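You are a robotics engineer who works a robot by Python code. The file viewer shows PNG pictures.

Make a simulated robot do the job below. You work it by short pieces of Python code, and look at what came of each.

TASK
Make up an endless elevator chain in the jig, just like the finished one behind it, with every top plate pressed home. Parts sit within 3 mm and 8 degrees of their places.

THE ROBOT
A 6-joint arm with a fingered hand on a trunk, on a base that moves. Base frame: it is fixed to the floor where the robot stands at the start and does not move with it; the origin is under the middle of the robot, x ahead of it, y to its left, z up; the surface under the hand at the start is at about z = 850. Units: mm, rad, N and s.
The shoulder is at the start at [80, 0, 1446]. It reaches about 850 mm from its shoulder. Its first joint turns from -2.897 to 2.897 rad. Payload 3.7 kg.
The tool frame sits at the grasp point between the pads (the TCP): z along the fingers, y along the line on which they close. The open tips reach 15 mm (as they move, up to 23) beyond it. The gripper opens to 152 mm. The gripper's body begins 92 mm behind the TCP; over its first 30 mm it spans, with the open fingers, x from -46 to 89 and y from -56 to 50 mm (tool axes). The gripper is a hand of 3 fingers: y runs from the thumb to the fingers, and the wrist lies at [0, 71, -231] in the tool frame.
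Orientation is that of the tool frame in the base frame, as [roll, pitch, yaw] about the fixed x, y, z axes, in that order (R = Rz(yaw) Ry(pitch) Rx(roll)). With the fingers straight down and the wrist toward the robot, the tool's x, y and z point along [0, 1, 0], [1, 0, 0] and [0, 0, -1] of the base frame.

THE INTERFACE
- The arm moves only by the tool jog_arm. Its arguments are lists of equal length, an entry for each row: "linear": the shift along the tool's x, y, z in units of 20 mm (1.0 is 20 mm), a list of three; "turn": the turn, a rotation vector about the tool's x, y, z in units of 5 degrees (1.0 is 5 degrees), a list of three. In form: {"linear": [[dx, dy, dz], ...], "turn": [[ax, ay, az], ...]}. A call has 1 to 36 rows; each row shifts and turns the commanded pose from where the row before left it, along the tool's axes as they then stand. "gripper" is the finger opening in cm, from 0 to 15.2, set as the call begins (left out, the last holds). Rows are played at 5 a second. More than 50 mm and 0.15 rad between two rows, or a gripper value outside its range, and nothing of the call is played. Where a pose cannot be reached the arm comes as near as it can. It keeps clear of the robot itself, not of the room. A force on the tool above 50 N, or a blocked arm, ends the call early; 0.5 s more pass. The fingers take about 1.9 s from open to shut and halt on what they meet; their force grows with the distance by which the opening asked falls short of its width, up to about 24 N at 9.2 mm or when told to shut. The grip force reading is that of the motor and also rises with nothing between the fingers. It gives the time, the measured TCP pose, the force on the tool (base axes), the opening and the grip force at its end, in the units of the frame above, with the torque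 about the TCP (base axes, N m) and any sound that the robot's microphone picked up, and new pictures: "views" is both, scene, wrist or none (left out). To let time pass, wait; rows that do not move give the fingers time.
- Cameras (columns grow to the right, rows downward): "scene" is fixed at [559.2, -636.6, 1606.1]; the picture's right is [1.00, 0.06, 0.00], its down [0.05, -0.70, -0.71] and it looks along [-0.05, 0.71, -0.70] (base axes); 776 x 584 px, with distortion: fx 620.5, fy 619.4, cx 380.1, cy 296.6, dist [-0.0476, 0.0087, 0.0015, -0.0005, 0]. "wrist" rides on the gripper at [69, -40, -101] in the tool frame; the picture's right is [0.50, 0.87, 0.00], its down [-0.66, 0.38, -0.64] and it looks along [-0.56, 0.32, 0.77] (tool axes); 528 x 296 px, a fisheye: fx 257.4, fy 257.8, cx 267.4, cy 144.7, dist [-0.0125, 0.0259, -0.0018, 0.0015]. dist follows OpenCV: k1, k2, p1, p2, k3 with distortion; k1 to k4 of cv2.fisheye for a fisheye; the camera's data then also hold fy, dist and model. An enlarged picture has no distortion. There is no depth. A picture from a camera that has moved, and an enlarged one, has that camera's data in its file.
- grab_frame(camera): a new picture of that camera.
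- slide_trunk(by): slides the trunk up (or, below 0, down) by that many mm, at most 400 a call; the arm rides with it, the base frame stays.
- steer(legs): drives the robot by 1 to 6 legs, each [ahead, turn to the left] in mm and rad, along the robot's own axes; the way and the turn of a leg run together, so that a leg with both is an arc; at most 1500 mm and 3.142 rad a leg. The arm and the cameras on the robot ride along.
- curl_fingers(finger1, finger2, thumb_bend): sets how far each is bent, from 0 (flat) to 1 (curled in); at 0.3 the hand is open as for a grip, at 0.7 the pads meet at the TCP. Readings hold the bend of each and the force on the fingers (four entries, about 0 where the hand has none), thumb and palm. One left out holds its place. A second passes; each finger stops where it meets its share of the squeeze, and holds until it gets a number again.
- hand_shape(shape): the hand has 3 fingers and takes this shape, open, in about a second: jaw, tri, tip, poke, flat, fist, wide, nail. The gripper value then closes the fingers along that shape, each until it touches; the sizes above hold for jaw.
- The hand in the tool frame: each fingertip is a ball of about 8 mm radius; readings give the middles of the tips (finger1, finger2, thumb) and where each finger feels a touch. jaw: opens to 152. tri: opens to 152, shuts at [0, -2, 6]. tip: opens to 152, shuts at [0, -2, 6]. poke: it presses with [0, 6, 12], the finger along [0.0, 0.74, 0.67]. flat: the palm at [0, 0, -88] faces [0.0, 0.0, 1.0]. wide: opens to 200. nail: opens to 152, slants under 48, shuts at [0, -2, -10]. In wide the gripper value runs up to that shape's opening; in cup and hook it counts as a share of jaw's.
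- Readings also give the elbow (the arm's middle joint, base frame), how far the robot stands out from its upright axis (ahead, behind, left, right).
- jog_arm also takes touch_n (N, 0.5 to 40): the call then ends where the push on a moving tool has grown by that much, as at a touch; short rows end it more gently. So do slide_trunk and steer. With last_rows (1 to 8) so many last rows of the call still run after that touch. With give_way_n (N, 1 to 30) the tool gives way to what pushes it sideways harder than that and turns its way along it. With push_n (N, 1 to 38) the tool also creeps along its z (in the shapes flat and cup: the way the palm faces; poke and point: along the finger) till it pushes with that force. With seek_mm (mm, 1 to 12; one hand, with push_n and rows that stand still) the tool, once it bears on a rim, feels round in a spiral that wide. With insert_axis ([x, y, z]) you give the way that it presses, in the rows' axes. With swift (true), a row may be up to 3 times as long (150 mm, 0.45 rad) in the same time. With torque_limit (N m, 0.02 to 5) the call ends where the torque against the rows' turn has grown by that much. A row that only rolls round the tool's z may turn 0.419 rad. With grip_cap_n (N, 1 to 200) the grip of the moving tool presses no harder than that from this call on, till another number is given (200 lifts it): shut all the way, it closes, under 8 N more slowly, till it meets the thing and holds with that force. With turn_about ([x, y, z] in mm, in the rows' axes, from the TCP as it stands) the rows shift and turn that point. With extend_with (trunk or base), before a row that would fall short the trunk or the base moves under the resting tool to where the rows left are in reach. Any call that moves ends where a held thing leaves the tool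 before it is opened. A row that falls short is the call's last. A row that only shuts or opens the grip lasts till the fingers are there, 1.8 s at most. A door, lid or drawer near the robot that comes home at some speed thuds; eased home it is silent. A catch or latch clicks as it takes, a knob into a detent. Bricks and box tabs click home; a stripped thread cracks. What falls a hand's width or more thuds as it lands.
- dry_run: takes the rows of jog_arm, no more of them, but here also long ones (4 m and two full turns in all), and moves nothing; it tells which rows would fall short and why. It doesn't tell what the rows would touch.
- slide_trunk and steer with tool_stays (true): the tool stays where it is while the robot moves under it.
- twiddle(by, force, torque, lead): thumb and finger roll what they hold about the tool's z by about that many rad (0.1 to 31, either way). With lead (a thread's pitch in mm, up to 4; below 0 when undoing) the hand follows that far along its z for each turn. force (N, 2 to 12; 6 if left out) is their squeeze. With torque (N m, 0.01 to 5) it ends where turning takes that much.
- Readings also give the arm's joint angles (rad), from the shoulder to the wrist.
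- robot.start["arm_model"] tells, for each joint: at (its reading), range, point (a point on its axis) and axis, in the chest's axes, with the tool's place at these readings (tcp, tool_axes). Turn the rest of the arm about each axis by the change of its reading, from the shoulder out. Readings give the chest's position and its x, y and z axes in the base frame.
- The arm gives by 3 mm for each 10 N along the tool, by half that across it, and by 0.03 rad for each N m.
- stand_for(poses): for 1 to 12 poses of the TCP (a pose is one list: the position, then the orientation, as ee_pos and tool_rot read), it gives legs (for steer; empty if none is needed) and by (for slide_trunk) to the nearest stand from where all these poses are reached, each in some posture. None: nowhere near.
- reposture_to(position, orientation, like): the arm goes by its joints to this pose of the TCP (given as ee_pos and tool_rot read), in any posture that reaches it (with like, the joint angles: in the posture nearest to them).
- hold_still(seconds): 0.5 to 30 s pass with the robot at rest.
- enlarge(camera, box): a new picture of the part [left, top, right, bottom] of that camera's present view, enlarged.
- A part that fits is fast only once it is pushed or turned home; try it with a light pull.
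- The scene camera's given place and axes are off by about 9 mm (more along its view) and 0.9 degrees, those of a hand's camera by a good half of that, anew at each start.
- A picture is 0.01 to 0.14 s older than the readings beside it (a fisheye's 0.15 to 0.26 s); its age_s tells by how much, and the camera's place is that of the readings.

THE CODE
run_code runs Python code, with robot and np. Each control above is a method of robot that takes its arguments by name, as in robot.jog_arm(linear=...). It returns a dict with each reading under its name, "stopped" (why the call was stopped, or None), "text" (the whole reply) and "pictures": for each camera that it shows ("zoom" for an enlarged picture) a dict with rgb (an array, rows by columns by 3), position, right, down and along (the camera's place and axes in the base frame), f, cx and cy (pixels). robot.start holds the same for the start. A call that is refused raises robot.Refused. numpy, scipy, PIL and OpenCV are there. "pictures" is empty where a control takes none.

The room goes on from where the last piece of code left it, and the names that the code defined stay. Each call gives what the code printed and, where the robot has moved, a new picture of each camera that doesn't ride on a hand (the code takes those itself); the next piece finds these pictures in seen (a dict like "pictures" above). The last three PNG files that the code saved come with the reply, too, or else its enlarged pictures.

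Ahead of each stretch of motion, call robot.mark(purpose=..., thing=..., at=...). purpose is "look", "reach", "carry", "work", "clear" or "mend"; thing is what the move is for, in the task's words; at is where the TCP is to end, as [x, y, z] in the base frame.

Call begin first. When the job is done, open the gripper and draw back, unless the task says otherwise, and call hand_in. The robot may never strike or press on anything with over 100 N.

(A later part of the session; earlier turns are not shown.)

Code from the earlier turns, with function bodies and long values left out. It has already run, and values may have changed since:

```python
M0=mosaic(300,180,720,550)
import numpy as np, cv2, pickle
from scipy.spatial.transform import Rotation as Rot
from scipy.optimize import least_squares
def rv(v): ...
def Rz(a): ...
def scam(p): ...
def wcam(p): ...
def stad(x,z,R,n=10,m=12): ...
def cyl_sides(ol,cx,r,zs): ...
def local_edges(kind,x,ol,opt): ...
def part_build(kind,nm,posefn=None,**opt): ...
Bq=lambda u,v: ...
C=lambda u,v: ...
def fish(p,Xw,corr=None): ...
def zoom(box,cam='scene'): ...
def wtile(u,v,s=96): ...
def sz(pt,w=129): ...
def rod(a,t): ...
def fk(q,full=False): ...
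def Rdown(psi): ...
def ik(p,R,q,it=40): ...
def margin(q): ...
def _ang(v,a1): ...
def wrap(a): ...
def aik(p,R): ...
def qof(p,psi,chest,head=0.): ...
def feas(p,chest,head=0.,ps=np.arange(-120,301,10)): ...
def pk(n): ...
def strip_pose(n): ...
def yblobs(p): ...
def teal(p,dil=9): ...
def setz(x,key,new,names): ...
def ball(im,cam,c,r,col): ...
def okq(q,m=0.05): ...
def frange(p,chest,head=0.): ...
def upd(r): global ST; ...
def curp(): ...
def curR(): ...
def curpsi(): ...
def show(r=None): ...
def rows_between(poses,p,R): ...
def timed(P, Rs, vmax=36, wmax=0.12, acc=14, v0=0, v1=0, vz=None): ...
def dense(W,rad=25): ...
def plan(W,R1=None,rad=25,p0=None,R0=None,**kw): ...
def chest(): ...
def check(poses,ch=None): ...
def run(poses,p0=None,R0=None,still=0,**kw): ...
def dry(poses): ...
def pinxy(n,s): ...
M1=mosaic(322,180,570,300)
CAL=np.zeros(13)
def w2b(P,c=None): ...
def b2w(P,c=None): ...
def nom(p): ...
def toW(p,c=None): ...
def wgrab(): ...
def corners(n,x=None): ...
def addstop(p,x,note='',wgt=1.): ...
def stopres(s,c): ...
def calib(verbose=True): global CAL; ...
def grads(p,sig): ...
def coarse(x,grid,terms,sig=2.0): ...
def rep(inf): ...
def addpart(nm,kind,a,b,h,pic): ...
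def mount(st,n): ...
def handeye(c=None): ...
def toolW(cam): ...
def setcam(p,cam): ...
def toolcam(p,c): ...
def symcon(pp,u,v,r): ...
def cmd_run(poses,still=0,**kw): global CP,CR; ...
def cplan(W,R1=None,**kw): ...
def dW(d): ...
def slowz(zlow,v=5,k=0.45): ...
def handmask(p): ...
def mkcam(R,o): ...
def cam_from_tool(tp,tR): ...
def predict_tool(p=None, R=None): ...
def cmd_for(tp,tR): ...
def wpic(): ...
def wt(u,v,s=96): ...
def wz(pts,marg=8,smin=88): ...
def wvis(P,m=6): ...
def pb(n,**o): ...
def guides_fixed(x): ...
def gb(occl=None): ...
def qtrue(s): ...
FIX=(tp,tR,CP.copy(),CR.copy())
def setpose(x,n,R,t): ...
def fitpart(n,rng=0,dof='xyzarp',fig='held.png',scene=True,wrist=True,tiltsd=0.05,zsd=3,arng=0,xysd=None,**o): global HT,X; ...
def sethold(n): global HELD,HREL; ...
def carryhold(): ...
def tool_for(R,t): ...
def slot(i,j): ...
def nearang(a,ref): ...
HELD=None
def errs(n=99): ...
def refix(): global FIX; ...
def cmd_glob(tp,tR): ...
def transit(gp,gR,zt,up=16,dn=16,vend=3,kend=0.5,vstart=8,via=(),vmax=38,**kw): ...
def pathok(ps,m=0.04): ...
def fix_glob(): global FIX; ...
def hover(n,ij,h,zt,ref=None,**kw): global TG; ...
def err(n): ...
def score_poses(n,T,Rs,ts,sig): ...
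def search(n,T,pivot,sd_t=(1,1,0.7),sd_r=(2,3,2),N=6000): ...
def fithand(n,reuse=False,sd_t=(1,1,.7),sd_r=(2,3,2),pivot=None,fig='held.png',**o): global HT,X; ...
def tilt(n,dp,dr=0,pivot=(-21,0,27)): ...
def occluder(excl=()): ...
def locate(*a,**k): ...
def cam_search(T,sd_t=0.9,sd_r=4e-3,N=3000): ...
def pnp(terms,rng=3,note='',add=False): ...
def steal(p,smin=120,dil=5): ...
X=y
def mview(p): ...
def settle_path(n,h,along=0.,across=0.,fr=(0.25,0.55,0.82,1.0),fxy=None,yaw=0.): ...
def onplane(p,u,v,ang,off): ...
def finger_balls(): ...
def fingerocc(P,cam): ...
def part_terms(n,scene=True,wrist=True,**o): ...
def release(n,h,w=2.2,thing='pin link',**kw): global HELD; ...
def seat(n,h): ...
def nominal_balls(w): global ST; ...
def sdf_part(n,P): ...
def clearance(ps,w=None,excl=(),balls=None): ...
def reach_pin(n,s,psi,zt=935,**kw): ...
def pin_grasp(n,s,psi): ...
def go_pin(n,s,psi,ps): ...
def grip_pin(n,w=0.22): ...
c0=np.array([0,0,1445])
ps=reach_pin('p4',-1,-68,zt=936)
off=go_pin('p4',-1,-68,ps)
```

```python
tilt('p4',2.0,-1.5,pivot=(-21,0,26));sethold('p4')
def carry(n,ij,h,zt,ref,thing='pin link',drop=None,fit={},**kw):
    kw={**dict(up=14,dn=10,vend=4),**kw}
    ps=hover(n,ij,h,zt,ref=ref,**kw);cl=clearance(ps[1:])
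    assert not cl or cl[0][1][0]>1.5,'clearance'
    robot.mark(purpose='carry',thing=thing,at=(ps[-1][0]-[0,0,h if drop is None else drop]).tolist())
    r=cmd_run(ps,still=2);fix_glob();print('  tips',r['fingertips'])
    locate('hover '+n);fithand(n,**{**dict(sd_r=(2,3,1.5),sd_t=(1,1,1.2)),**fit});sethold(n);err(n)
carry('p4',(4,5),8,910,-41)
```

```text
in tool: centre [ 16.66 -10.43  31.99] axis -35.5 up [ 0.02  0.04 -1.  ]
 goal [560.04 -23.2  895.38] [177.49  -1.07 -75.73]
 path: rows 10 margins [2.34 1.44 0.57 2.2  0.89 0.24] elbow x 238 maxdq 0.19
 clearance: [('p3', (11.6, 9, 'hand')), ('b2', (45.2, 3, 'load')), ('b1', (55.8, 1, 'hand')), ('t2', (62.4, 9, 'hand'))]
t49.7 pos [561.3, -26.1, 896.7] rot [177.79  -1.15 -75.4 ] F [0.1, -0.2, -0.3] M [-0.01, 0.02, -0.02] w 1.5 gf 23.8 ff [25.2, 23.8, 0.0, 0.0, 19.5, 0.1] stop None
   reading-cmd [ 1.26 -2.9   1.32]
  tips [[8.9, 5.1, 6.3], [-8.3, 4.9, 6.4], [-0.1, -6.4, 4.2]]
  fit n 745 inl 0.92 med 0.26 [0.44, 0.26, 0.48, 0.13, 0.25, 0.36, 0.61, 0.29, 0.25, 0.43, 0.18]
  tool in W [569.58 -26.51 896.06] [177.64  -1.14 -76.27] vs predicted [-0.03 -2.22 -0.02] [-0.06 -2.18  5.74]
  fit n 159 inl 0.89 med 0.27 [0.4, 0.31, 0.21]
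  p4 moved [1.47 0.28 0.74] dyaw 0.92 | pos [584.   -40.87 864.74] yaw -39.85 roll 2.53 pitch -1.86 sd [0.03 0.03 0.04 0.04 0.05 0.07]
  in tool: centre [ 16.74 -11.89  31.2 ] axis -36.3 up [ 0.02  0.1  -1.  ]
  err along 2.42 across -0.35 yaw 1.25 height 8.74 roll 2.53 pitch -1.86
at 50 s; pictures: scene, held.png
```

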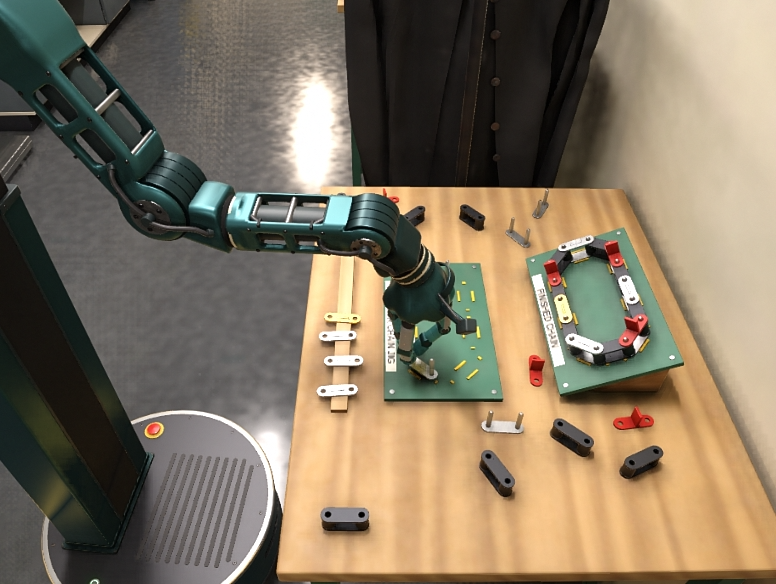

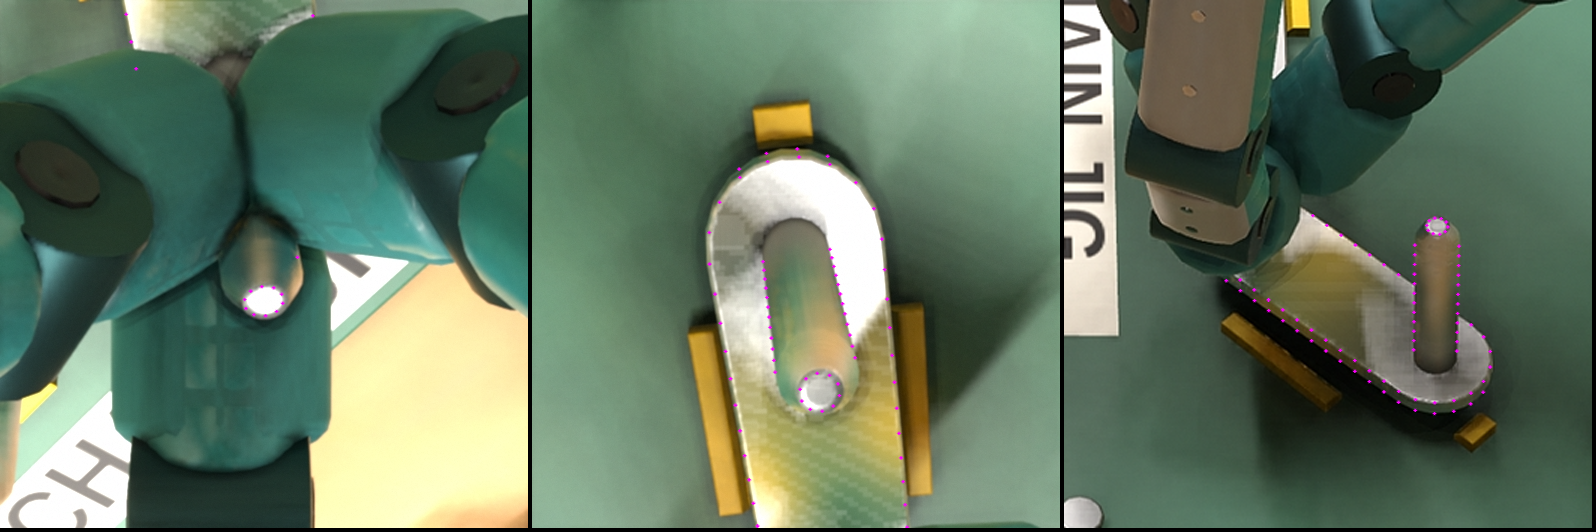

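```python
ps=settle_path('p4',4.2,along=-0.2,fr=(0.3,0.7,1.0),fxy=(0.45,0.85,1));print(check(ps))
r=cmd_run(ps,still=2)
locate('low K2');fithand('p4',sd_r=(1.5,1.5,1),sd_t=(.6,.6,.6));sethold('p4');err('p4')
```

```text
rows 3 margins [2.79 1.55 1.18 2.67 0.96 0.2 ] elbow x 243 maxdq 0.03
t51.2 pos [561.2, -20.8, 892.7] rot [174.58  -0.86 -76.83] F [-0.3, 0.0, -0.5] M [0.02, 0.01, -0.01] w 1.6 gf 23.9 ff [25.2, 23.8, 0.1, 0.1, 19.2, 0.0] stop None
   reading-cmd [ 0.95 -0.26  1.29]
  fit n 737 inl 0.92 med 0.25 [0.49, 0.31, 0.46, 0.22, 0.32, 0.66, 0.75, 0.11, 0.15, 0.3, 0.2]
  tool in W [569.93 -22.22 892.11] [174.34  -1.01 -77.6 ] vs predicted [0.09 1.62 0.06] [ 1.77  3.21 -2.66]
  fit n 160 inl 0.84 med 0.32 [0.75, 0.36, 0.23]
  p4 moved [-0.23  0.1   0.05] dyaw 0.02 | pos [581.97 -37.14 860.25] yaw -41.22 roll -0.16 pitch 0.59 sd [0.03 0.03 0.05 0.06 0.06 0.09]
  in tool: centre [ 16.6  -11.68  31.16] axis -36.4 up [ 0.02  0.09 -1.  ]
  err along -1.56 across 1.12 yaw -0.13 height 4.25 roll -0.16 pitch 0.59
at 51 s; pictures: scene, held.png
```

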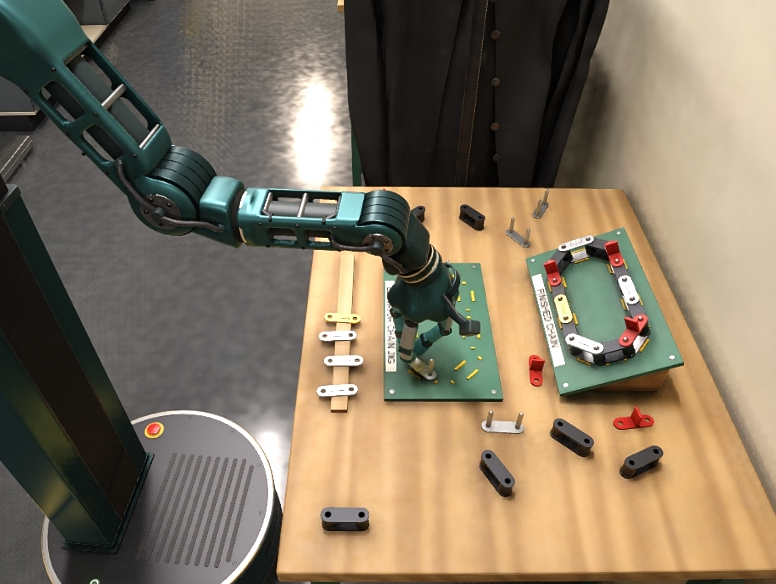

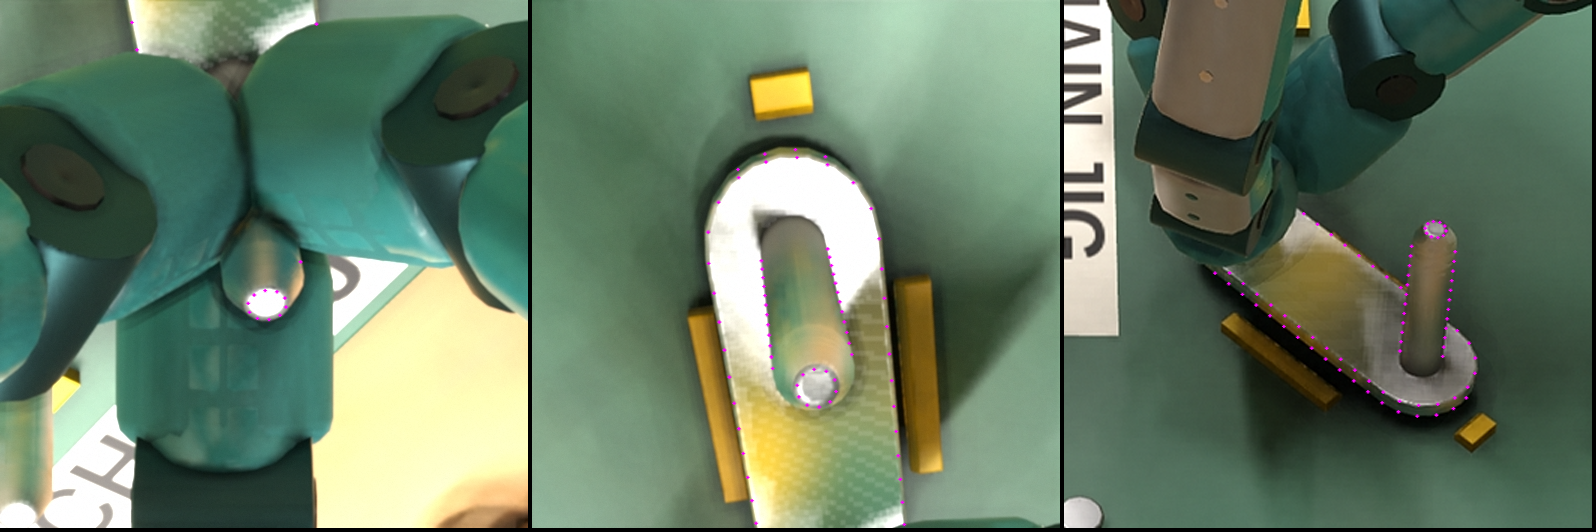

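```python
ps=settle_path('p4',3.4,along=-0.1,fr=(0.3,1.0),fxy=(0.7,1));print(check(ps))
r=cmd_run(ps,still=1)
locate('low K2');fithand('p4',sd_r=(1,1,1),sd_t=(.5,.5,.5),fig=None);sethold('p4');err('p4')
```

```text
rows 2 margins [2.8  1.56 1.18 2.69 0.96 0.2 ] elbow x 248 maxdq 0.00
t52.3 pos [561.5, -22.7, 891.3] rot [174.87  -1.6  -76.72] F [0.3, -0.3, 0.8] M [-0.01, 0.03, 0.01] w 1.5 gf 24.3 ff [25.0, 24.0, 0.0, 0.0, 18.0, 0.1] stop None
   reading-cmd [ 1.2  -0.49  0.92]
  fit n 763 inl 0.92 med 0.25 [0.39, 0.29, 0.46, 0.19, 0.32, 0.62, 0.33, 0.16, 0.22, 0.3, 0.27]
  tool in W [570.05 -23.92 890.82] [174.74  -1.58 -77.59] vs predicted [ 0.1  -0.02 -0.25] [-3.51  0.55 -1.88]
  fit n 162 inl 0.86 med 0.31 [0.61, 0.33, 0.28]
  p4 moved [-0.04  0.03 -0.45] dyaw -0.10 | pos [582.34 -39.07 858.74] yaw -41.31 roll -0.29 pitch 0.07 sd [0.03 0.03 0.05 0.05 0.06 0.08]
  in tool: centre [ 16.55 -11.7   31.61] axis -36.3 up [ 0.03  0.09 -1.  ]
  err along -0.01 across -0.09 yaw -0.21 height 2.74 roll -0.29 pitch 0.07
at 52 s; pictures: scene, 317_zoom.png, 318_zoom.png, 319_zoom.png
```

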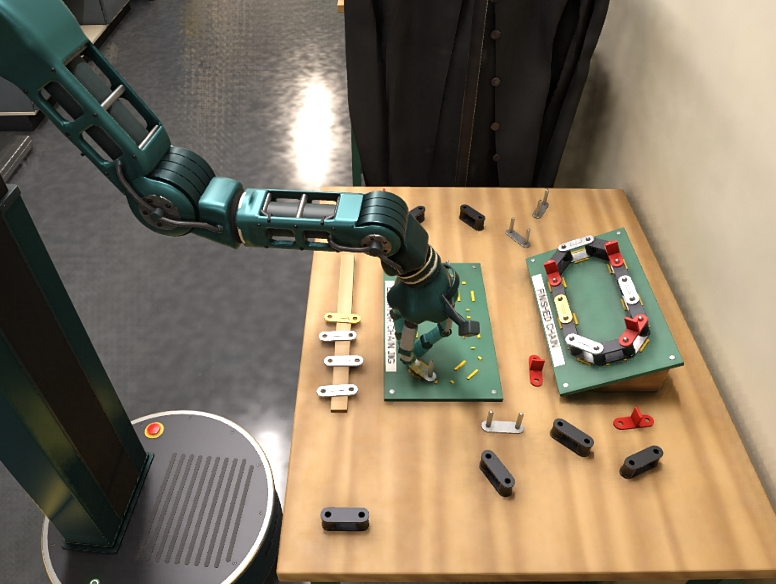

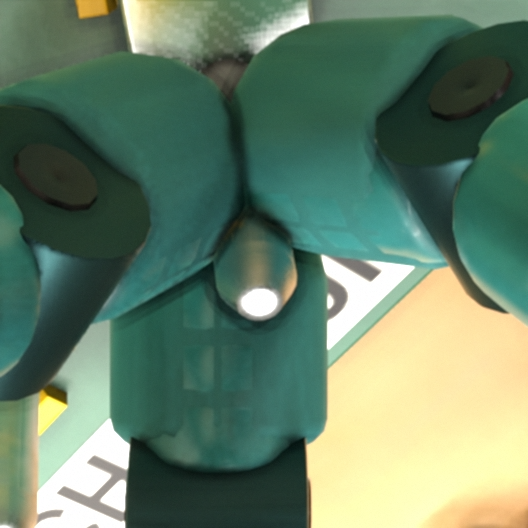

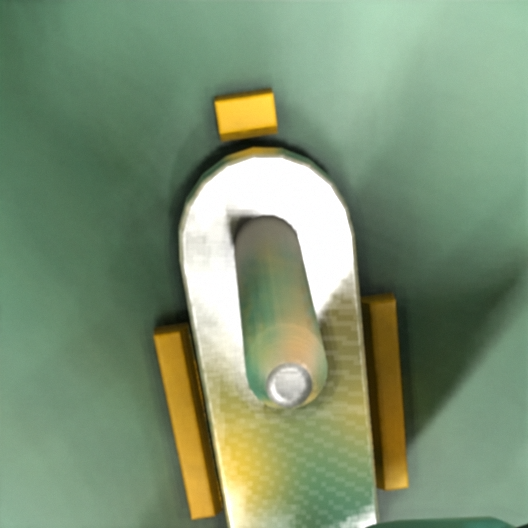

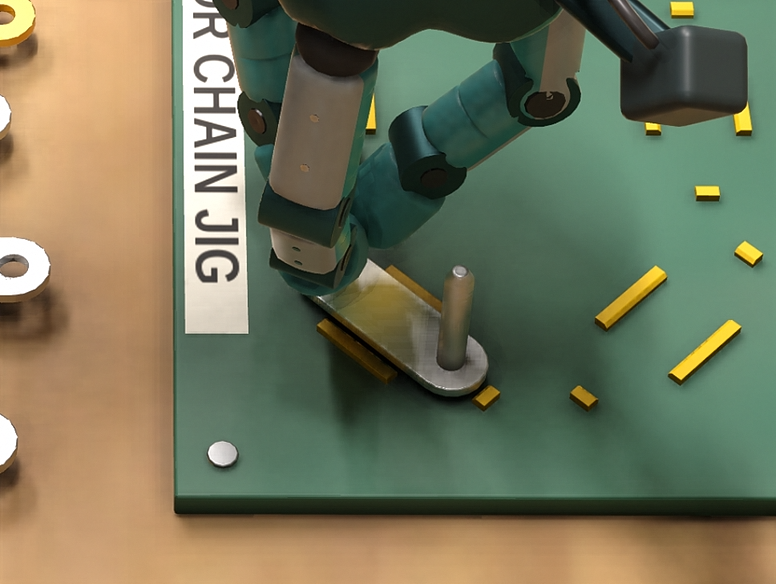

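```python
ps=settle_path('p4',0.2,along=0,fr=(0.5,1.0));r=cmd_run(ps)
release('p4',0)
```

```text
t53.2 pos [562.3, -23.2, 888.2] rot [174.81  -1.49 -76.72] F [-0.1, -0.3, -0.7] M [0.0, 0.01, 0.02] w 1.2 gf 23.7 ff [25.7, 24.3, 0.0, 0.1, 18.5, 0.0] stop None
   reading-cmd [ 2.13 -0.91  0.33]
t54.4 pos [562.3, -23.2, 888.6] rot [174.98  -1.6  -76.83] F [-0.1, 0.0, -0.3] M [0.0, 0.0, 0.0] w 22.7 gf 0.1 ff [0.0, 0.1, 0.1, 0.0, 0.0, 0.0] stop None
   reading-cmd [ 2.13 -0.91  0.73]
  fit n 860 inl 0.91 med 0.30 [0.43, 0.42, 0.44, 0.22, 0.29, 0.55, 0.3, 0.11, 0.17, 0.41, 0.41]
  tool in W [570.09 -23.93 888.57] [174.75  -1.61 -77.61] vs predicted [0.18 0.07 0.29] [-3.5   3.97 -3.93]
  fit n 181 inl 0.89 med 0.31 [0.47, 0.32, 0.21]
  p4 moved [ 0.22 -0.25 -0.09] dyaw -1.26 | pos [582.62 -39.26 855.91] yaw -42.35 roll 0.09 pitch -0.12 sd [0.03 0.03 0.04 0.03 0.05 0.07]
  err along 0.33 across -0.05 yaw -1.26 height -0.09 roll 0.09 pitch -0.12
at 54 s; pictures: scene, held.png
```

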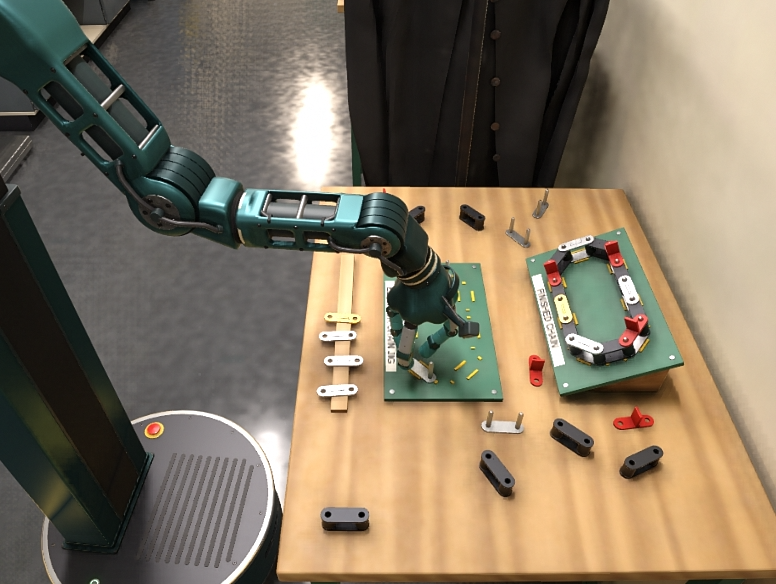

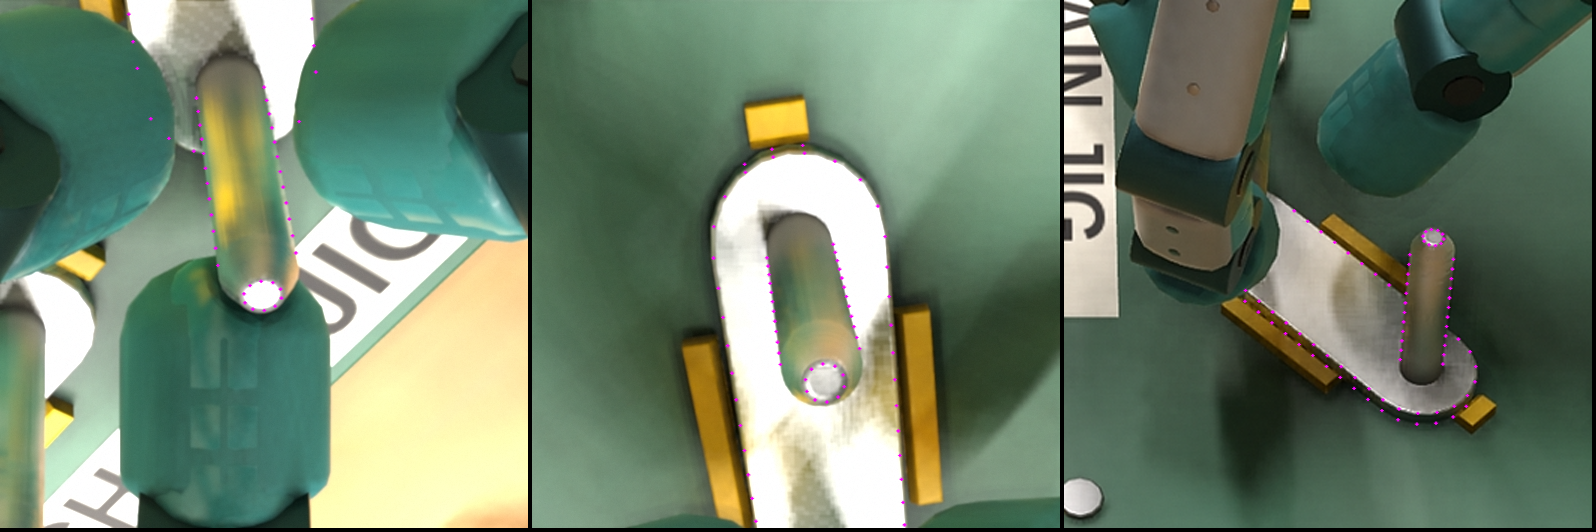

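```python
seat('p4',0)
z=zoom([250,500,520,584]);c=scam(z)(X)
cor=c.bp(79,495,X['tz']);e=c.bp(700,497,X['tz'])-cor;e/=np.linalg.norm(e);nrm=np.array([-e[1],e[0],0])
print('near corner',w2b(cor),'far corner',w2b(scam(M0)(X).bp(127,38,X['tz'])))
for zz in (800,750,700,650,600):
    print(zz,[np.round([(c.bp(u,v,zz)-cor)@e,(c.bp(u,v,zz)-cor)@nrm]) for u,v in ((174,521),(245,521),(262,521))])
need={'p2':pinxy('p2',1),'p6':pinxy('p6',-1),'p7':pinxy('p7',1),'V7':slot(7,7)[0],'V9':slot(9,9)[0],'V11':slot(11,11)[0]}
for n in ('b2','b3','b4','b6','r1','r2'): need[n]=np.array([X[n+'x'],X[n+'y']])
for nm,ij in (('s2',(5,6)),('s3',(7,8)),('s4',(9,10)),('s5',(11,12))): need[nm]=slot(*ij)[0]
cfg=[(250,40,1350),(290,40,1400),(290,40,1370),(290,40,1340),(320,40,1400),(320,40,1370)]
print(' '*14,*['%-22s'%str(c) for c in cfg])
for n,p in need.items():
    p=w2b(np.r_[p,850])[:2];z0={'r':872,'b':878,'s':890}.get(n[0],885)
    print('%3s %4d %4d  '%(n,*p),*[frange([*p,z0],np.array(c))+'/'+frange([*p,935],np.array(c))+' ' for c in cfg])
```

```text
near corner [ 417.45 -353.14  847.14] far corner [349.82 438.37 847.61]
800 [array([36.,  7.]), array([67.,  7.]), array([75.,  7.])]
750 [array([30., 26.]), array([64., 26.]), array([72., 26.])]
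700 [array([25., 44.]), array([60., 44.]), array([69., 44.])]
650 [array([20., 63.]), array([57., 63.]), array([66., 63.])]
600 [array([15., 81.]), array([54., 81.]), array([63., 81.])]
               (250, 40, 1350)        (290, 40, 1400)        (290, 40, 1370)        (290, 40, 1340)        (320, 40, 1400)        (320, 40, 1370)       
 p2  715 -124   -101.. -26/-101.. -38  -104.. -20/-104.. -32  -104.. -29/-104.. -41  -104.. -35/-101.. -50  -107.. -26/-107.. -38  -107.. -32/-104.. -47 
 p6  734  318    -44..  52/ -44..  34   -41..  64/ -41..  43   -41..  52/ -41..  34   -41..  40/ -41..  28   -41..  58/ -38..  40   -38..  46/ -38..  34 
 p7  809  417    -44.. -14/ -41..   4   -41..  -5/ -41..  16   -41..  10/ -38..  28   -38..  19/ -38..  34   -38..  19/ -38..  37   -38..  31/ -35..  46 
 V7  657  -16    -89.. -23/ -86.. -38   -92.. -14/ -89.. -29   -89.. -23/ -89.. -38   -89.. -32/ -86.. -50   -92.. -20/ -92.. -32   -92.. -26/ -92.. -41 
 V9  650   66    -74.. -11/ -71.. -26   -74..   1/ -74.. -14   -74..  -8/ -74.. -23   -74.. -17/ -71.. -35   -68..  -2/ -74.. -14   -74..  -8/ -71.. -23 
V11  643  148    -59..   4/ -59.. -11   -59..  19/ -56..   4   -59..  10/ -56..  -5   -56..   1/ -56.. -17   -56..  19/ -56..   4   -56..  10/ -53..  -5 
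 b2  681 -204   -113.. -32/-113.. -50  -119.. -29/-116.. -44  -116.. -38/-116.. -53  -116.. -44/-116.. -62  -122.. -35/-119.. -50  -119.. -44/-119.. -59 
 b3  787 -141   -101..   1/ -98.. -20  -104..   7/-101.. -17  -104..  -8/-101.. -26  -101.. -20/-101.. -35  -104..  -8/-104.. -26  -104.. -17/-104.. -35 
 b4  877 -172   -101.. -53/-101.. -35  -104.. -44/-101.. -23  -104.. -32/-101.. -14  -101.. -23/-101..  -5  -104.. -23/-104..   1  -104.. -11/-104..  13 
 b6  660  344    -35..  49/ -35..  34   -32..  61/ -32..  43   -32..  52/ -32..  37   -32..  43/ -29..  28   -29..  61/ -29..  43   -29..  52/ -29..  37 
 r1  751  -17    -86..  -5/ -86.. -23   -89..   1/ -86.. -17   -89..  -8/ -86.. -23   -86.. -14/ -86.. -32   -89..  -2/ -89.. -20   -89.. -11/ -86.. -29 
 r2  884 -100    -95.. -38/ -92.. -17   -95.. -26/ -95..  -2   -95.. -14/ -95..  10   -95..  -2/ -92..   4   -98..  -5/ -95..  16   -95..  10/ -95..  -5 
 s2  610  -49    -95.. -38/ -95.. -50  -101.. -29/-101.. -41  -101.. -38/ -98.. -50   -98.. -44/ -80.. -62   -86.. -32/ -98.. -44   -92.. -41/ -89.. -53 
 s3  655    4    -86.. -23/ -83.. -35   -86.. -14/ -86.. -26   -86.. -20/ -86.. -35   -86.. -29/ -83.. -44   -89.. -17/ -86.. -29   -89.. -23/ -86.. -38 
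 s4  648   86    -71..  -8/ -68.. -23   -71..   4/ -68..  -8   -71..  -5/ -68.. -17   -68.. -14/ -68.. -29   -71..   1/ -68.. -11   -68..  -5/ -68.. -20 
 s5  627  161    -56..   7/ -53..  -8   -56..  19/ -53..   7   -53..  10/ -53..  -2   -53..   4/ -50.. -14   -53..  19/ -50..   7   -53..  13/ -50..  -2
at 54 s; pictures: 333_zoom.png
```

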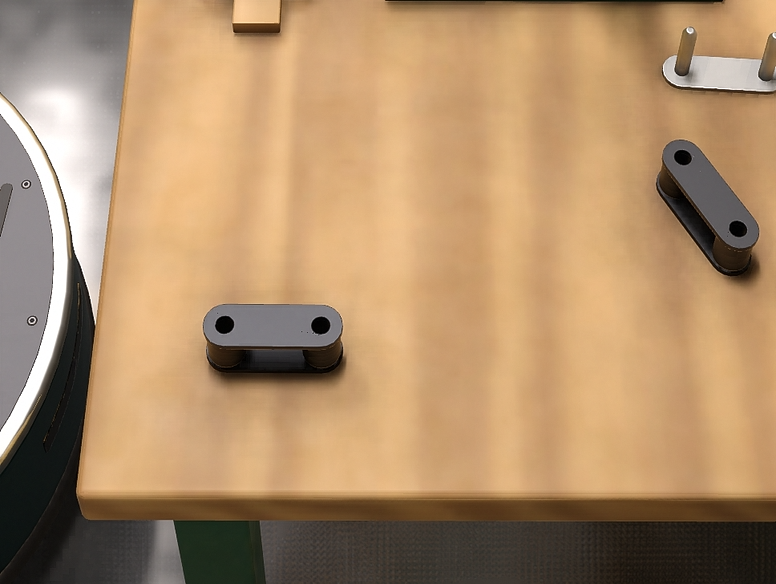

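```python
def pin_grasp(n,s,psi):
    tR=Rdown(np.radians(psi))@rv([np.radians(-4),0,0]);return np.r_[pinxy(n,s),X['tz']+28]-tR@[0.3,2.2,6],tR
tpg,tRg=pin_grasp('p2',1,-80);gp,gR=cmd_glob(tpg,tRg)
mid=np.array([655,-85,940.])
ps=transit(mid,gR,940);pathok(ps);clearance(ps,22)
for f in (0,.25,.5,.75,1):
    h=0.14*f;b=np.array([300*f,300*f*h/2,1445]);print(check([(mid,gR)],(b,h)))
print(check([(gp+[0,0,45],gR)],(b,h)))
robot.mark(purpose='reach',thing='pin link',at=gp.tolist())
r=cmd_run(ps)
r=upd(robot.steer(legs=[[300,0.14]],tool_stays=True));print(r['text'])
```

```text
path: rows 9 margins [2.68 1.34 0.59 2.58 0.82 0.19] elbow x 246 maxdq 0.19
 clearance: [('p4', (4.1, 1, 'hand')), ('p3', (8.0, 1, 'hand')), ('p2', (49.4, 9, 'hand')), ('t2', (58.3, 1, 'hand'))]
rows 1 margins [2.68 1.34 0.6  2.58 1.12 0.34] elbow x 350 maxdq 0.00
rows 1 margins [2.61 1.65 1.22 2.61 0.83 0.3 ] elbow x 268 maxdq 0.00
rows 1 margins [2.51 1.43 0.95 2.59 0.68 0.32] elbow x 200 maxdq 0.00
rows 1 margins [2.39 1.24 0.69 2.54 0.59 0.38] elbow x 136 maxdq 0.00
rows 1 margins [2.2  1.06 0.49 2.47 0.52 0.5 ] elbow x 82 maxdq 0.00
rows 1 margins [2.2  1.26 0.77 2.46 0.59 0.54] elbow x 135 maxdq 0.00
t56.4 pos [655.6, -85.3, 939.8] rot [175.78  -0.17 -78.95] F [0.7, 0.4, 0.0] M [0.02, -0.02, -0.01] w 23.3 gf 0.1 ff [0.0, 0.0, 0.0, 0.1, 0.0, 0.0] stop None
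   reading-cmd [ 0.6 -0.3 -0.2]
clock: 62.9
ee_pos: [650.6, -87.6, 939.9]
tool_rot: [3.074, 0.002, -1.388]
contact_force: [0.4, -0.6, -0.2]
moment: [0.01, 0.0, 0.01]
grip_width: 23.3
grasp_force: 0.1
shape: jaw
bend: [0.64, 0.64, 0.64]
finger forces: [0.0, 0.0, 0.1, 0.0, 0.1, 0.1]
fingertips: [[17.0, 9.3, 5.5], [-17.0, 9.6, 5.6], [0.6, -19.2, 6.4]]
joint angles: [0.66, -0.091, 0.0, 2.07, 0.396, -1.482, 2.499]
elbow: [377.2, 26.1, 1102.5]
trunk travel left (down, up): [-806.0, 34.0]
robot x, y, heading: [291.1, 18.0, 0.135]
stands out: [411.0, 268.0, 304.0, 304.0]
chest position: [293.9, 19.7, 1445.0]
chest axes: [[0.9909, 0.1346, 0.0005], [-0.1346, 0.9909, 0.0], [-0.0005, -0.0001, 1.0]]
at 63 s; pictures: scene
```

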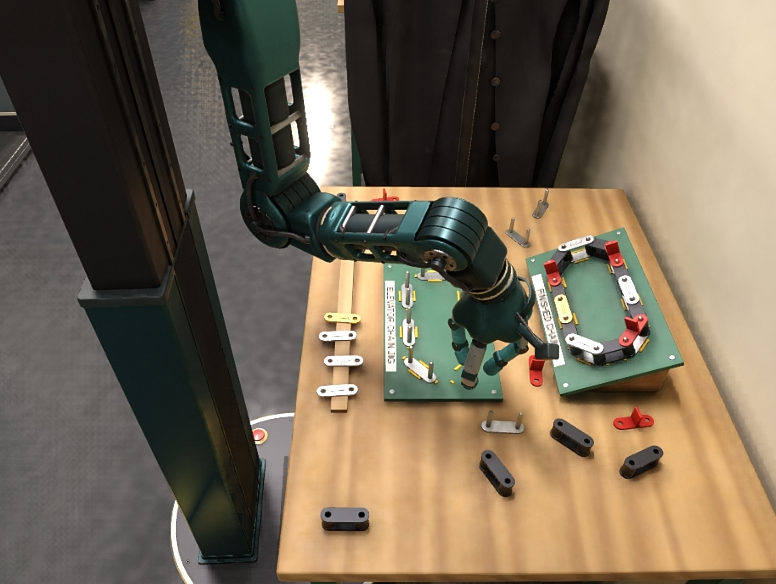

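```python
CP=curp()-[1.2,-0.3,0];CR=curR();fix_glob()
tp,tR=locate('after drive',rng=6,fig='loc.png',add=False)
print('reading-true',curp()-w2b(tp),1e3*Rot.from_matrix(curR()@(rv(CAL[6:9]*1e-3)@tR).T).as_rotvec())
```

```text
fit n 368 inl 0.86 med 0.35 [0.28, 0.66, 0.24, 0.41, 0.85, 0.18]
  tool in W [659.46 -90.41 940.04] [176.19  -0.14 -80.26] vs predicted [ 0.59 -0.03 -1.11] [-3.57 -1.26  2.32]
reading-true [-0.28  0.02  1.4 ] [ 3.55  1.31 -2.33]
at 63 s; pictures: loc.png
```

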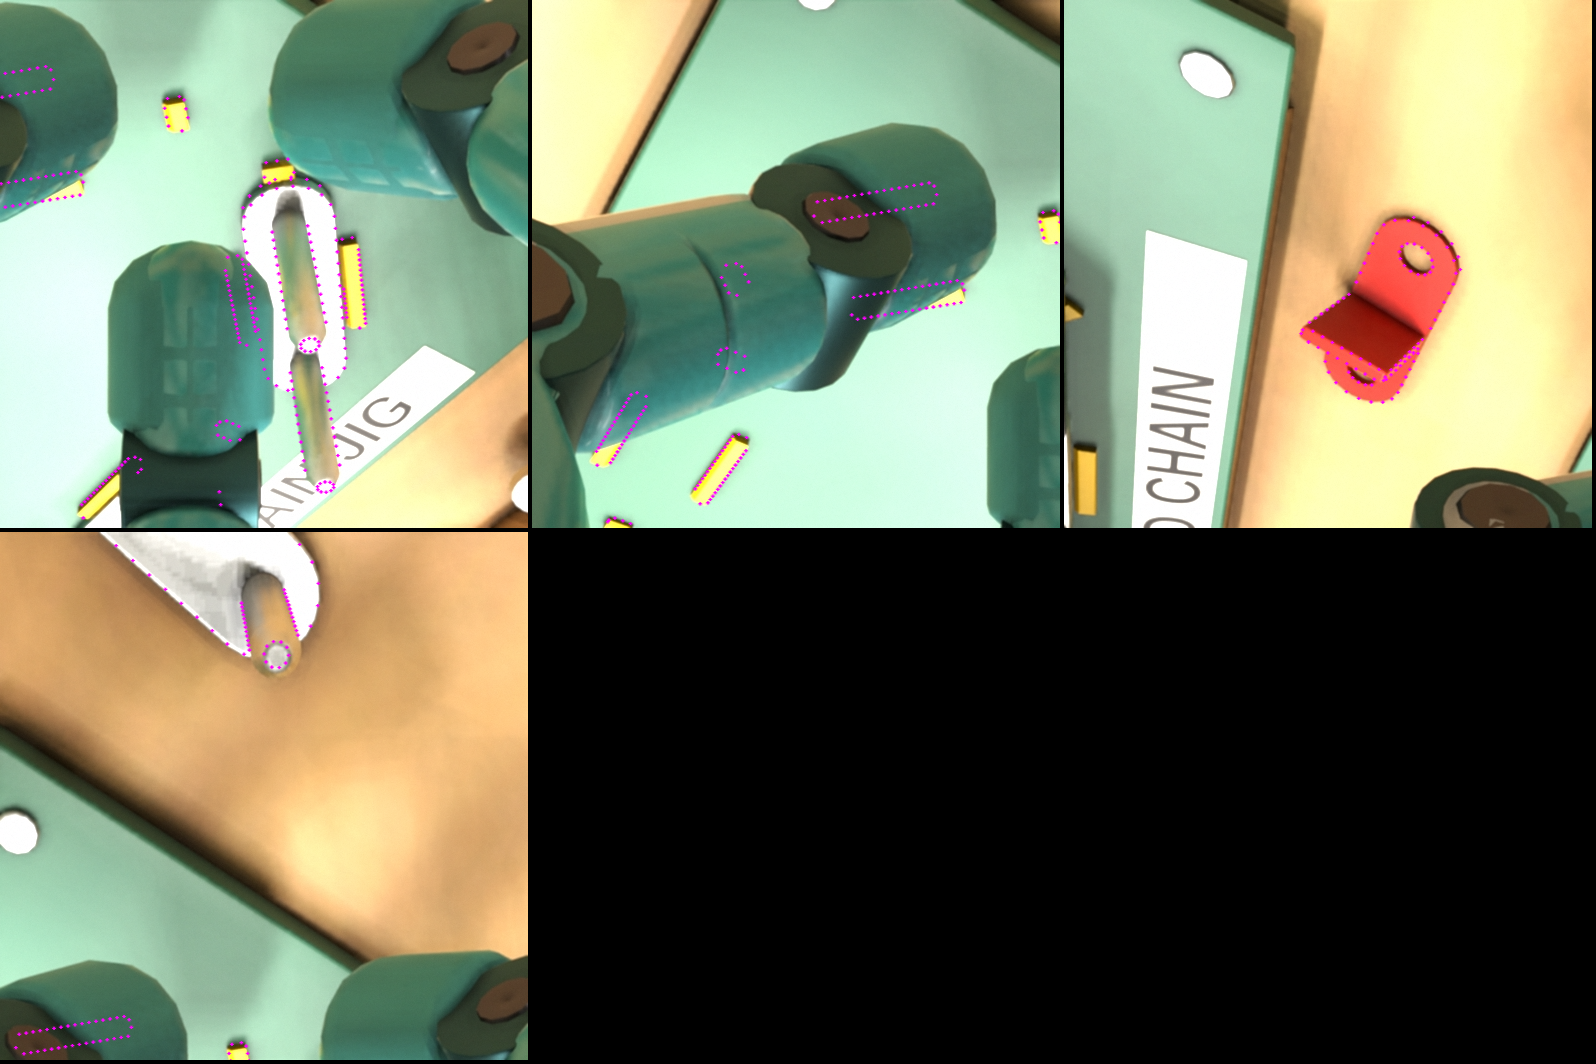

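```python
CP=CP+[0.4,0,-0.3];fix_glob()
tpg,tRg=pin_grasp('p2',1,-80);gp,gR=cmd_glob(tpg,tRg)
top=gp+[0,0,57]
ps=cplan([top],gR,vmax=25,acc=10);pathok(ps);clearance(ps+[(gp,gR)],23)
r=cmd_run(ps)
r=upd(robot.slide_trunk(by=-57));show(r);print(r['chest position']);CP=CP-[0,0,57];print(curp()-CP)
r=cmd_run([],still=1)
fix_glob();tp,tR=locate('at p2');off=tpg-tp;print('off',off)
```

```text
clearance: [('p2', (5.4, 7, 'hand')), ('b3', (11.0, 7, 'hand')), ('b2', (30.5, 7, 'hand')), ('p4', (55.9, 1, 'hand'))]
t64.7 pos [719.5, -124.7, 937.0] rot [176.01   0.23 -79.07] F [0.1, -0.2, 0.2] M [-0.02, -0.01, 0.01] w 23.3 gf 0.0 ff [0.0, 0.0, 0.1, 0.0, 0.1, 0.0] stop None
   reading-cmd [ 2.06 -1.39 -0.86]
t66.0 pos [719.6, -124.5, 881.7] rot [176.01   0.23 -79.07] F [-0.3, -0.3, -1.0] M [0.01, -0.03, -0.02] w 23.3 gf 0.0 ff [0.0, 0.0, 0.0, 0.0, 0.0, 0.1] stop None
[293.8, 20.0, 1390.9]
[ 2.16 -1.19  0.84]
t66.3 pos [719.1, -124.7, 881.3] rot [176.01   0.23 -79.07] F [-0.1, 0.7, -0.5] M [-0.03, 0.0, -0.01] w 23.3 gf 0.1 ff [0.1, 0.0, 0.1, 0.1, 0.0, 0.1] stop None
   reading-cmd [ 1.66 -1.39  0.44]
  fit n 556 inl 0.90 med 0.39 [0.34, 0.58, 0.38, 0.38, 0.29, 0.25, 0.52, 0.59]
  tool in W [ 726.39 -128.58  880.57] [176.01   0.14 -79.72] vs predicted [-0.7  -0.76 -1.  ] [2.49 0.31 4.93]
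off [0.7  0.76 1.  ]
at 66 s; pictures: scene, 347_zoom.png, 348_zoom.png, 349_zoom.png
```

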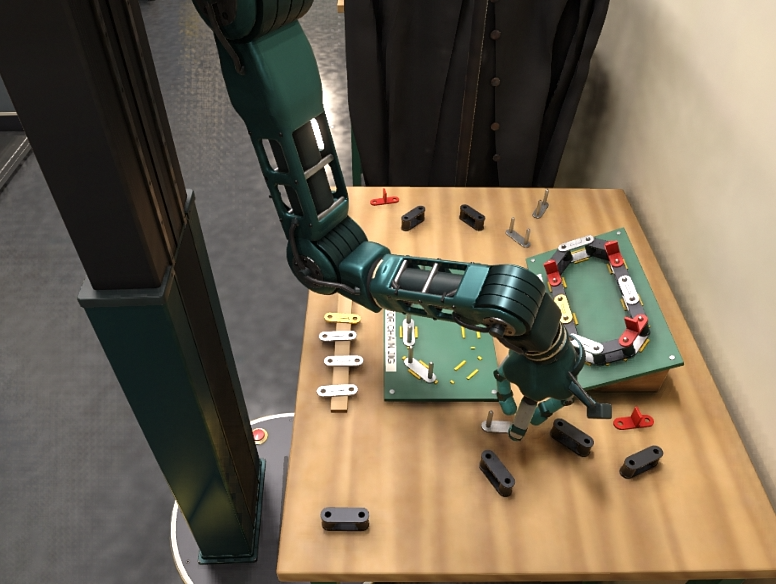

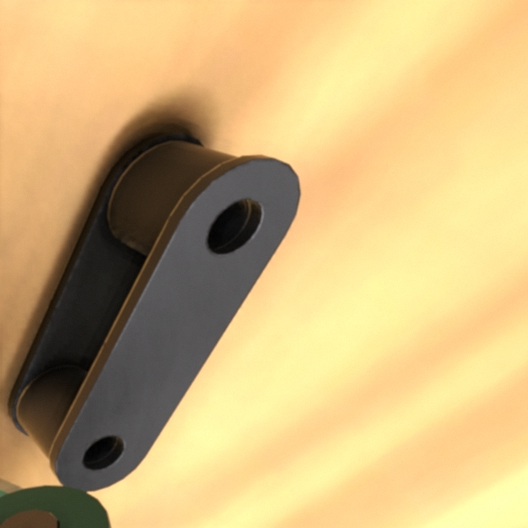

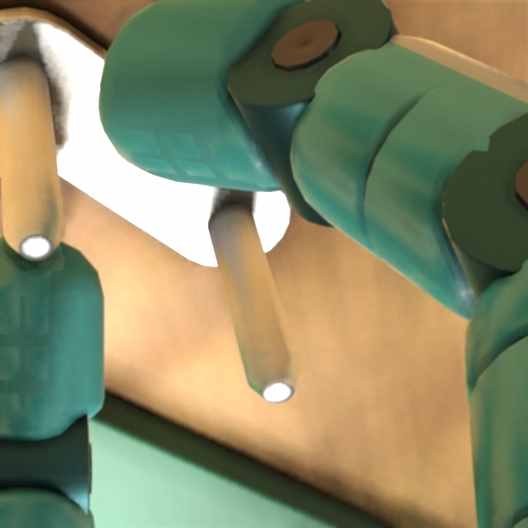

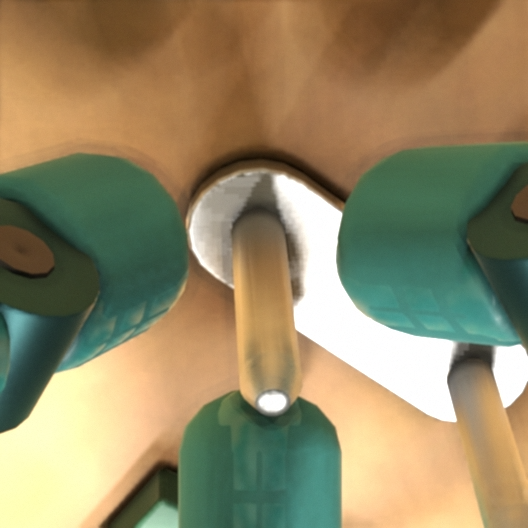

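```python
CR=Rz(0.003)@CR;FIX=(FIX[0],FIX[1],CP.copy(),CR.copy());BIAS=np.array([0.4,-0.6,-0.8])
grip_pin('p2')
```

```text
t68.0 pos [717.4, -123.8, 881.2] rot [176.01   0.23 -79.07] F [-0.2, 0.1, 0.0] M [-0.02, 0.0, 0.01] w 5.3 gf 24.6 ff [21.6, 21.6, 0.1, 0.0, 19.9, 0.0] stop None
   reading-cmd [-0.04 -0.49  0.34]
  tips [[8.3, 5.3, 4.6], [-7.6, 4.8, 4.7], [0.4, -6.9, 4.4]]
  fit n 555 inl 0.96 med 0.27 [0.36, 0.79, 0.46, 0.28, 0.18, 0.17, 0.25]
  tool in W [ 726.5  -128.41  880.17] [175.86   0.05 -79.71] vs predicted [ 0.11  0.18 -0.41] [-2.01  2.31  0.16]
  fit n 116 inl 0.91 med 0.26 [0.54, 0.4, 0.19]
  p2 moved [0.46 0.55 0.69] dyaw -0.70 | pos [ 704.15 -128.06  848.43] yaw -0.61 roll 0.50 pitch -1.54 sd [0.03 0.04 0.05 0.07 0.08 0.08]
  in tool: centre [-4.31 19.58 33.25] axis -79.0 up [ 0.    0.1  -0.99]
at 68 s; pictures: scene, held.png
```

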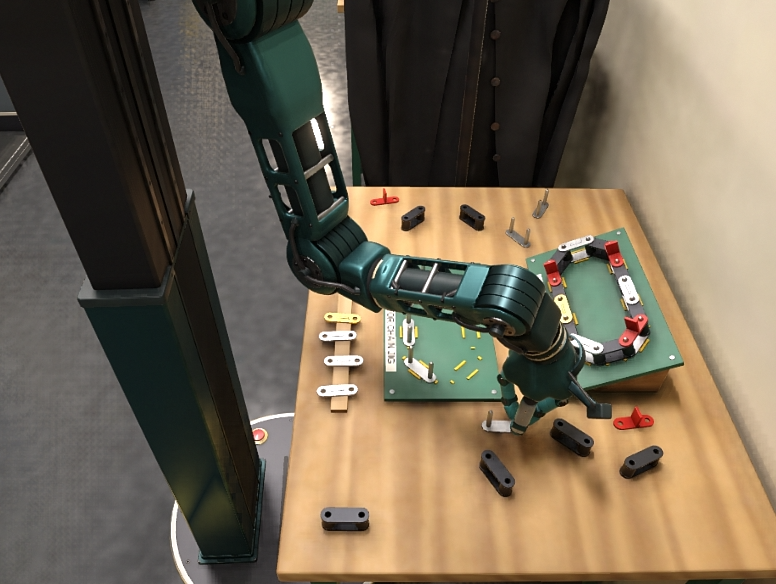

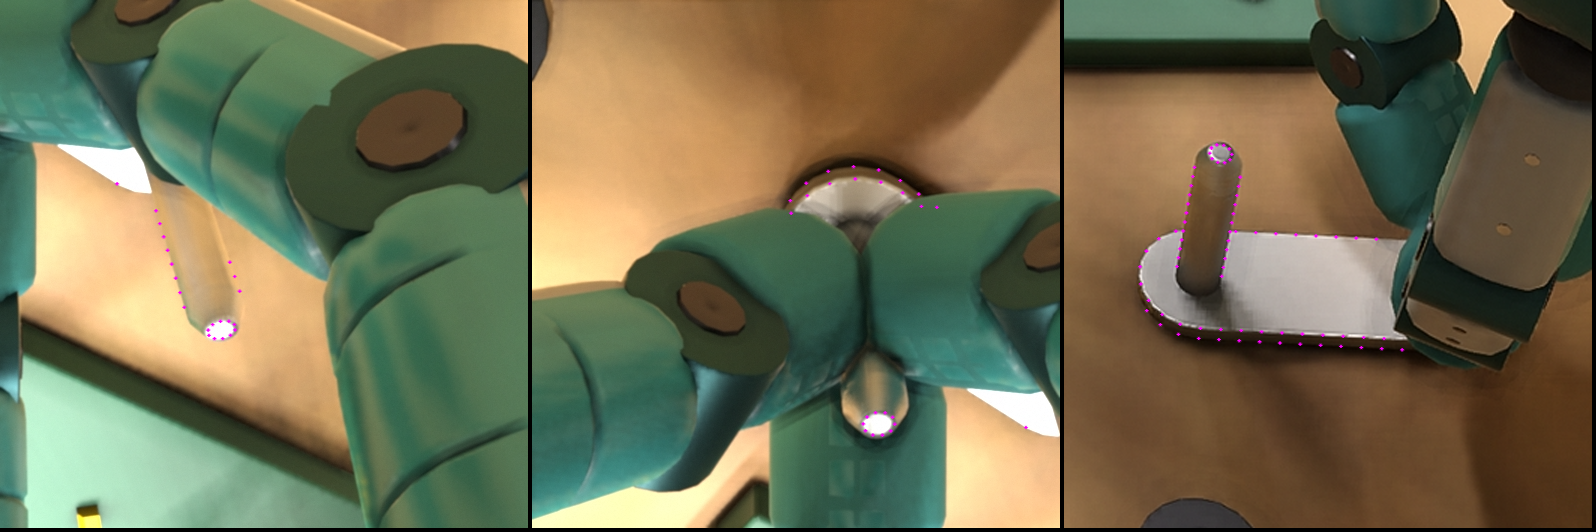

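```python
cS=scam(M0)(X);c1=scam(M1)(X)
studs=np.array([cS.bp(552,1270,X['jz']+1),cS.bp(1167,1273,X['jz']+1),cS.bp(1047,519,X['jz']+1),c1.bp(408,517,X['jz']+1)])
sl=(studs-[X['jx'],X['jy'],X['jz']])@Rz(X['ja'])
mp=np.array([(299,984),(952,817),(623,62),(100,229)])+[1300,250]
def mres(v): return (cS.proj(sl@(Rz(v[3])@rv([v[4],v[5],0])).T+v[:3])-mp).ravel()
rr=least_squares(mres,[870,60,890,0.07,0,-0.3]);print(rr.x,np.degrees(rr.x[3:]),np.abs(rr.fun).max())
MRm=Rz(rr.x[3])@rv([rr.x[4],rr.x[5],0]);MTm=rr.x[:3]
def sdf_model(P):
    L=(P-MTm)@MRm
    def box(c,h): q=np.abs(L-c)-h;return np.linalg.norm(np.maximum(q,0),axis=1)+np.minimum(q.max(1),0)
    return np.minimum(box([-3,0,-40],[89,152,41]),box([0,0,28],[61,124,29]))
_sdf=sdf_part
def clear_model(ps,w=None):
    Cc,rr=nominal_balls(w) if w is not None else finger_balls();Cc=np.r_[Cc,[[80,-46,-108],[0,10,-130]]];rr=np.r_[rr,28,65]
    if HELD:
        pts=stad(X,0,9.5,5,5)[0];Cc=np.r_[Cc,pts@HREL[0].T+HREL[1]];rr=np.r_[rr,np.zeros(len(pts))]
    d=[(sdf_model(b2w(p+BIAS)+Cc@R.T)-rr).min() for p,R in ps];print(' model clearance %.0f at row %d'%(min(d),np.argmin(d)));return min(d)
# the model's top plates, in the model's own frame, as a check of the pattern
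for nm,uv in (('yellow',(283,520)),('white',(410,730)),('red',(708,648)),('white',(682,402)),('red',(612,236)),('white',(362,124)),('red',(234,352))):
    d=cS.ray(uv[0]+1300,uv[1]+250);nz=MRm[:,2];t_=((MTm+32*nz-cS.o)@nz)/(d@nz);print(nm,((cS.o+d*t_-MTm)@MRm).round(0))
def carry(n,ij,h,zt,ref,thing='pin link',drop=None,fit={},**kw):
    kw={**dict(up=14,dn=10,vend=3,kend=0.45),**kw}
    ps=hover(n,ij,h,zt,ref=ref,**kw);cl=clearance(ps[1:])
    assert (not cl or cl[0][1][0]>1.5) and clear_model(ps)>4,'clearance'
    robot.mark(purpose='carry',thing=thing,at=(ps[-1][0]-[0,0,h if drop is None else drop]).tolist())
    r=cmd_run(ps,still=4);fix_glob();print('  tips',r['fingertips'])
    locate('hover '+n);fithand(n,**{**dict(sd_r=(2,3,1.5),sd_t=(1,1,1.2)),**fit});sethold(n);err(n)
carry('p2',(6,7),8,908,49)
```

```text
[859.38  78.67 905.57   0.07   0.    -0.44] [  3.96   0.03 -25.05] 0.580191407360644
yellow [-50. -20.  32.]
white [-35. -97.  32.]
red [ 35. -97.  32.]
white [ 51. -19.  32.]
red [50. 44. 32.]
white [  0. 115.  32.]
red [-50.  44.  32.]
 goal [658.41 -13.77 894.87] [174.25  -0.1  -29.33]
 path: rows 13 margins [2.21 1.12 0.5  2.25 0.15 0.5 ] elbow x 102 maxdq 0.07
 clearance: [('p4', (23.4, 12, 'load')), ('b3', (24.7, 1, 'hand')), ('b2', (39.8, 1, 'hand')), ('r1', (56.4, 6, 'hand'))]
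 model clearance 37 at row 3
t71.9 pos [661.0, -14.2, 894.9] rot [174.41   0.06 -29.56] F [0.0, -0.9, -0.3] M [0.0, -0.02, 0.01] w 4.9 gf 24.3 ff [21.8, 21.8, 0.0, 0.0, 19.8, 0.0] stop None
   reading-cmd [ 2.59 -0.43  0.03]
  tips [[8.3, 5.3, 4.6], [-7.6, 4.8, 4.7], [0.4, -6.9, 4.4]]
  fit n 815 inl 0.87 med 0.35 [0.28, 0.5, None, 0.2, 0.61, None, 0.27, 0.3, 0.19, 0.48, None, 0.47, 0.45, 0.56, 0.47]
  tool in W [669.41 -17.32 894.98] [174.38  -0.19 -30.47] vs predicted [ 0.8  -0.75 -0.14] [ 1.65 -1.78 -4.73]
  fit n 142 inl 0.89 med 0.34 [0.22, 0.75, 0.31]
  p2 moved [ 0.28  0.34 -0.28] dyaw 0.39 | pos [654.54 -34.44 863.52] yaw 49.02 roll -0.21 pitch -0.62 sd [0.05 0.05 0.05 0.09 0.09 0.12]
  in tool: centre [-4.24 19.11 33.49] axis -79.4 up [-0.    0.11 -0.99]
  err along 0.48 across -0.98 yaw 0.12 height 7.52 roll -0.21 pitch -0.62
at 72 s; pictures: scene, held.png
```

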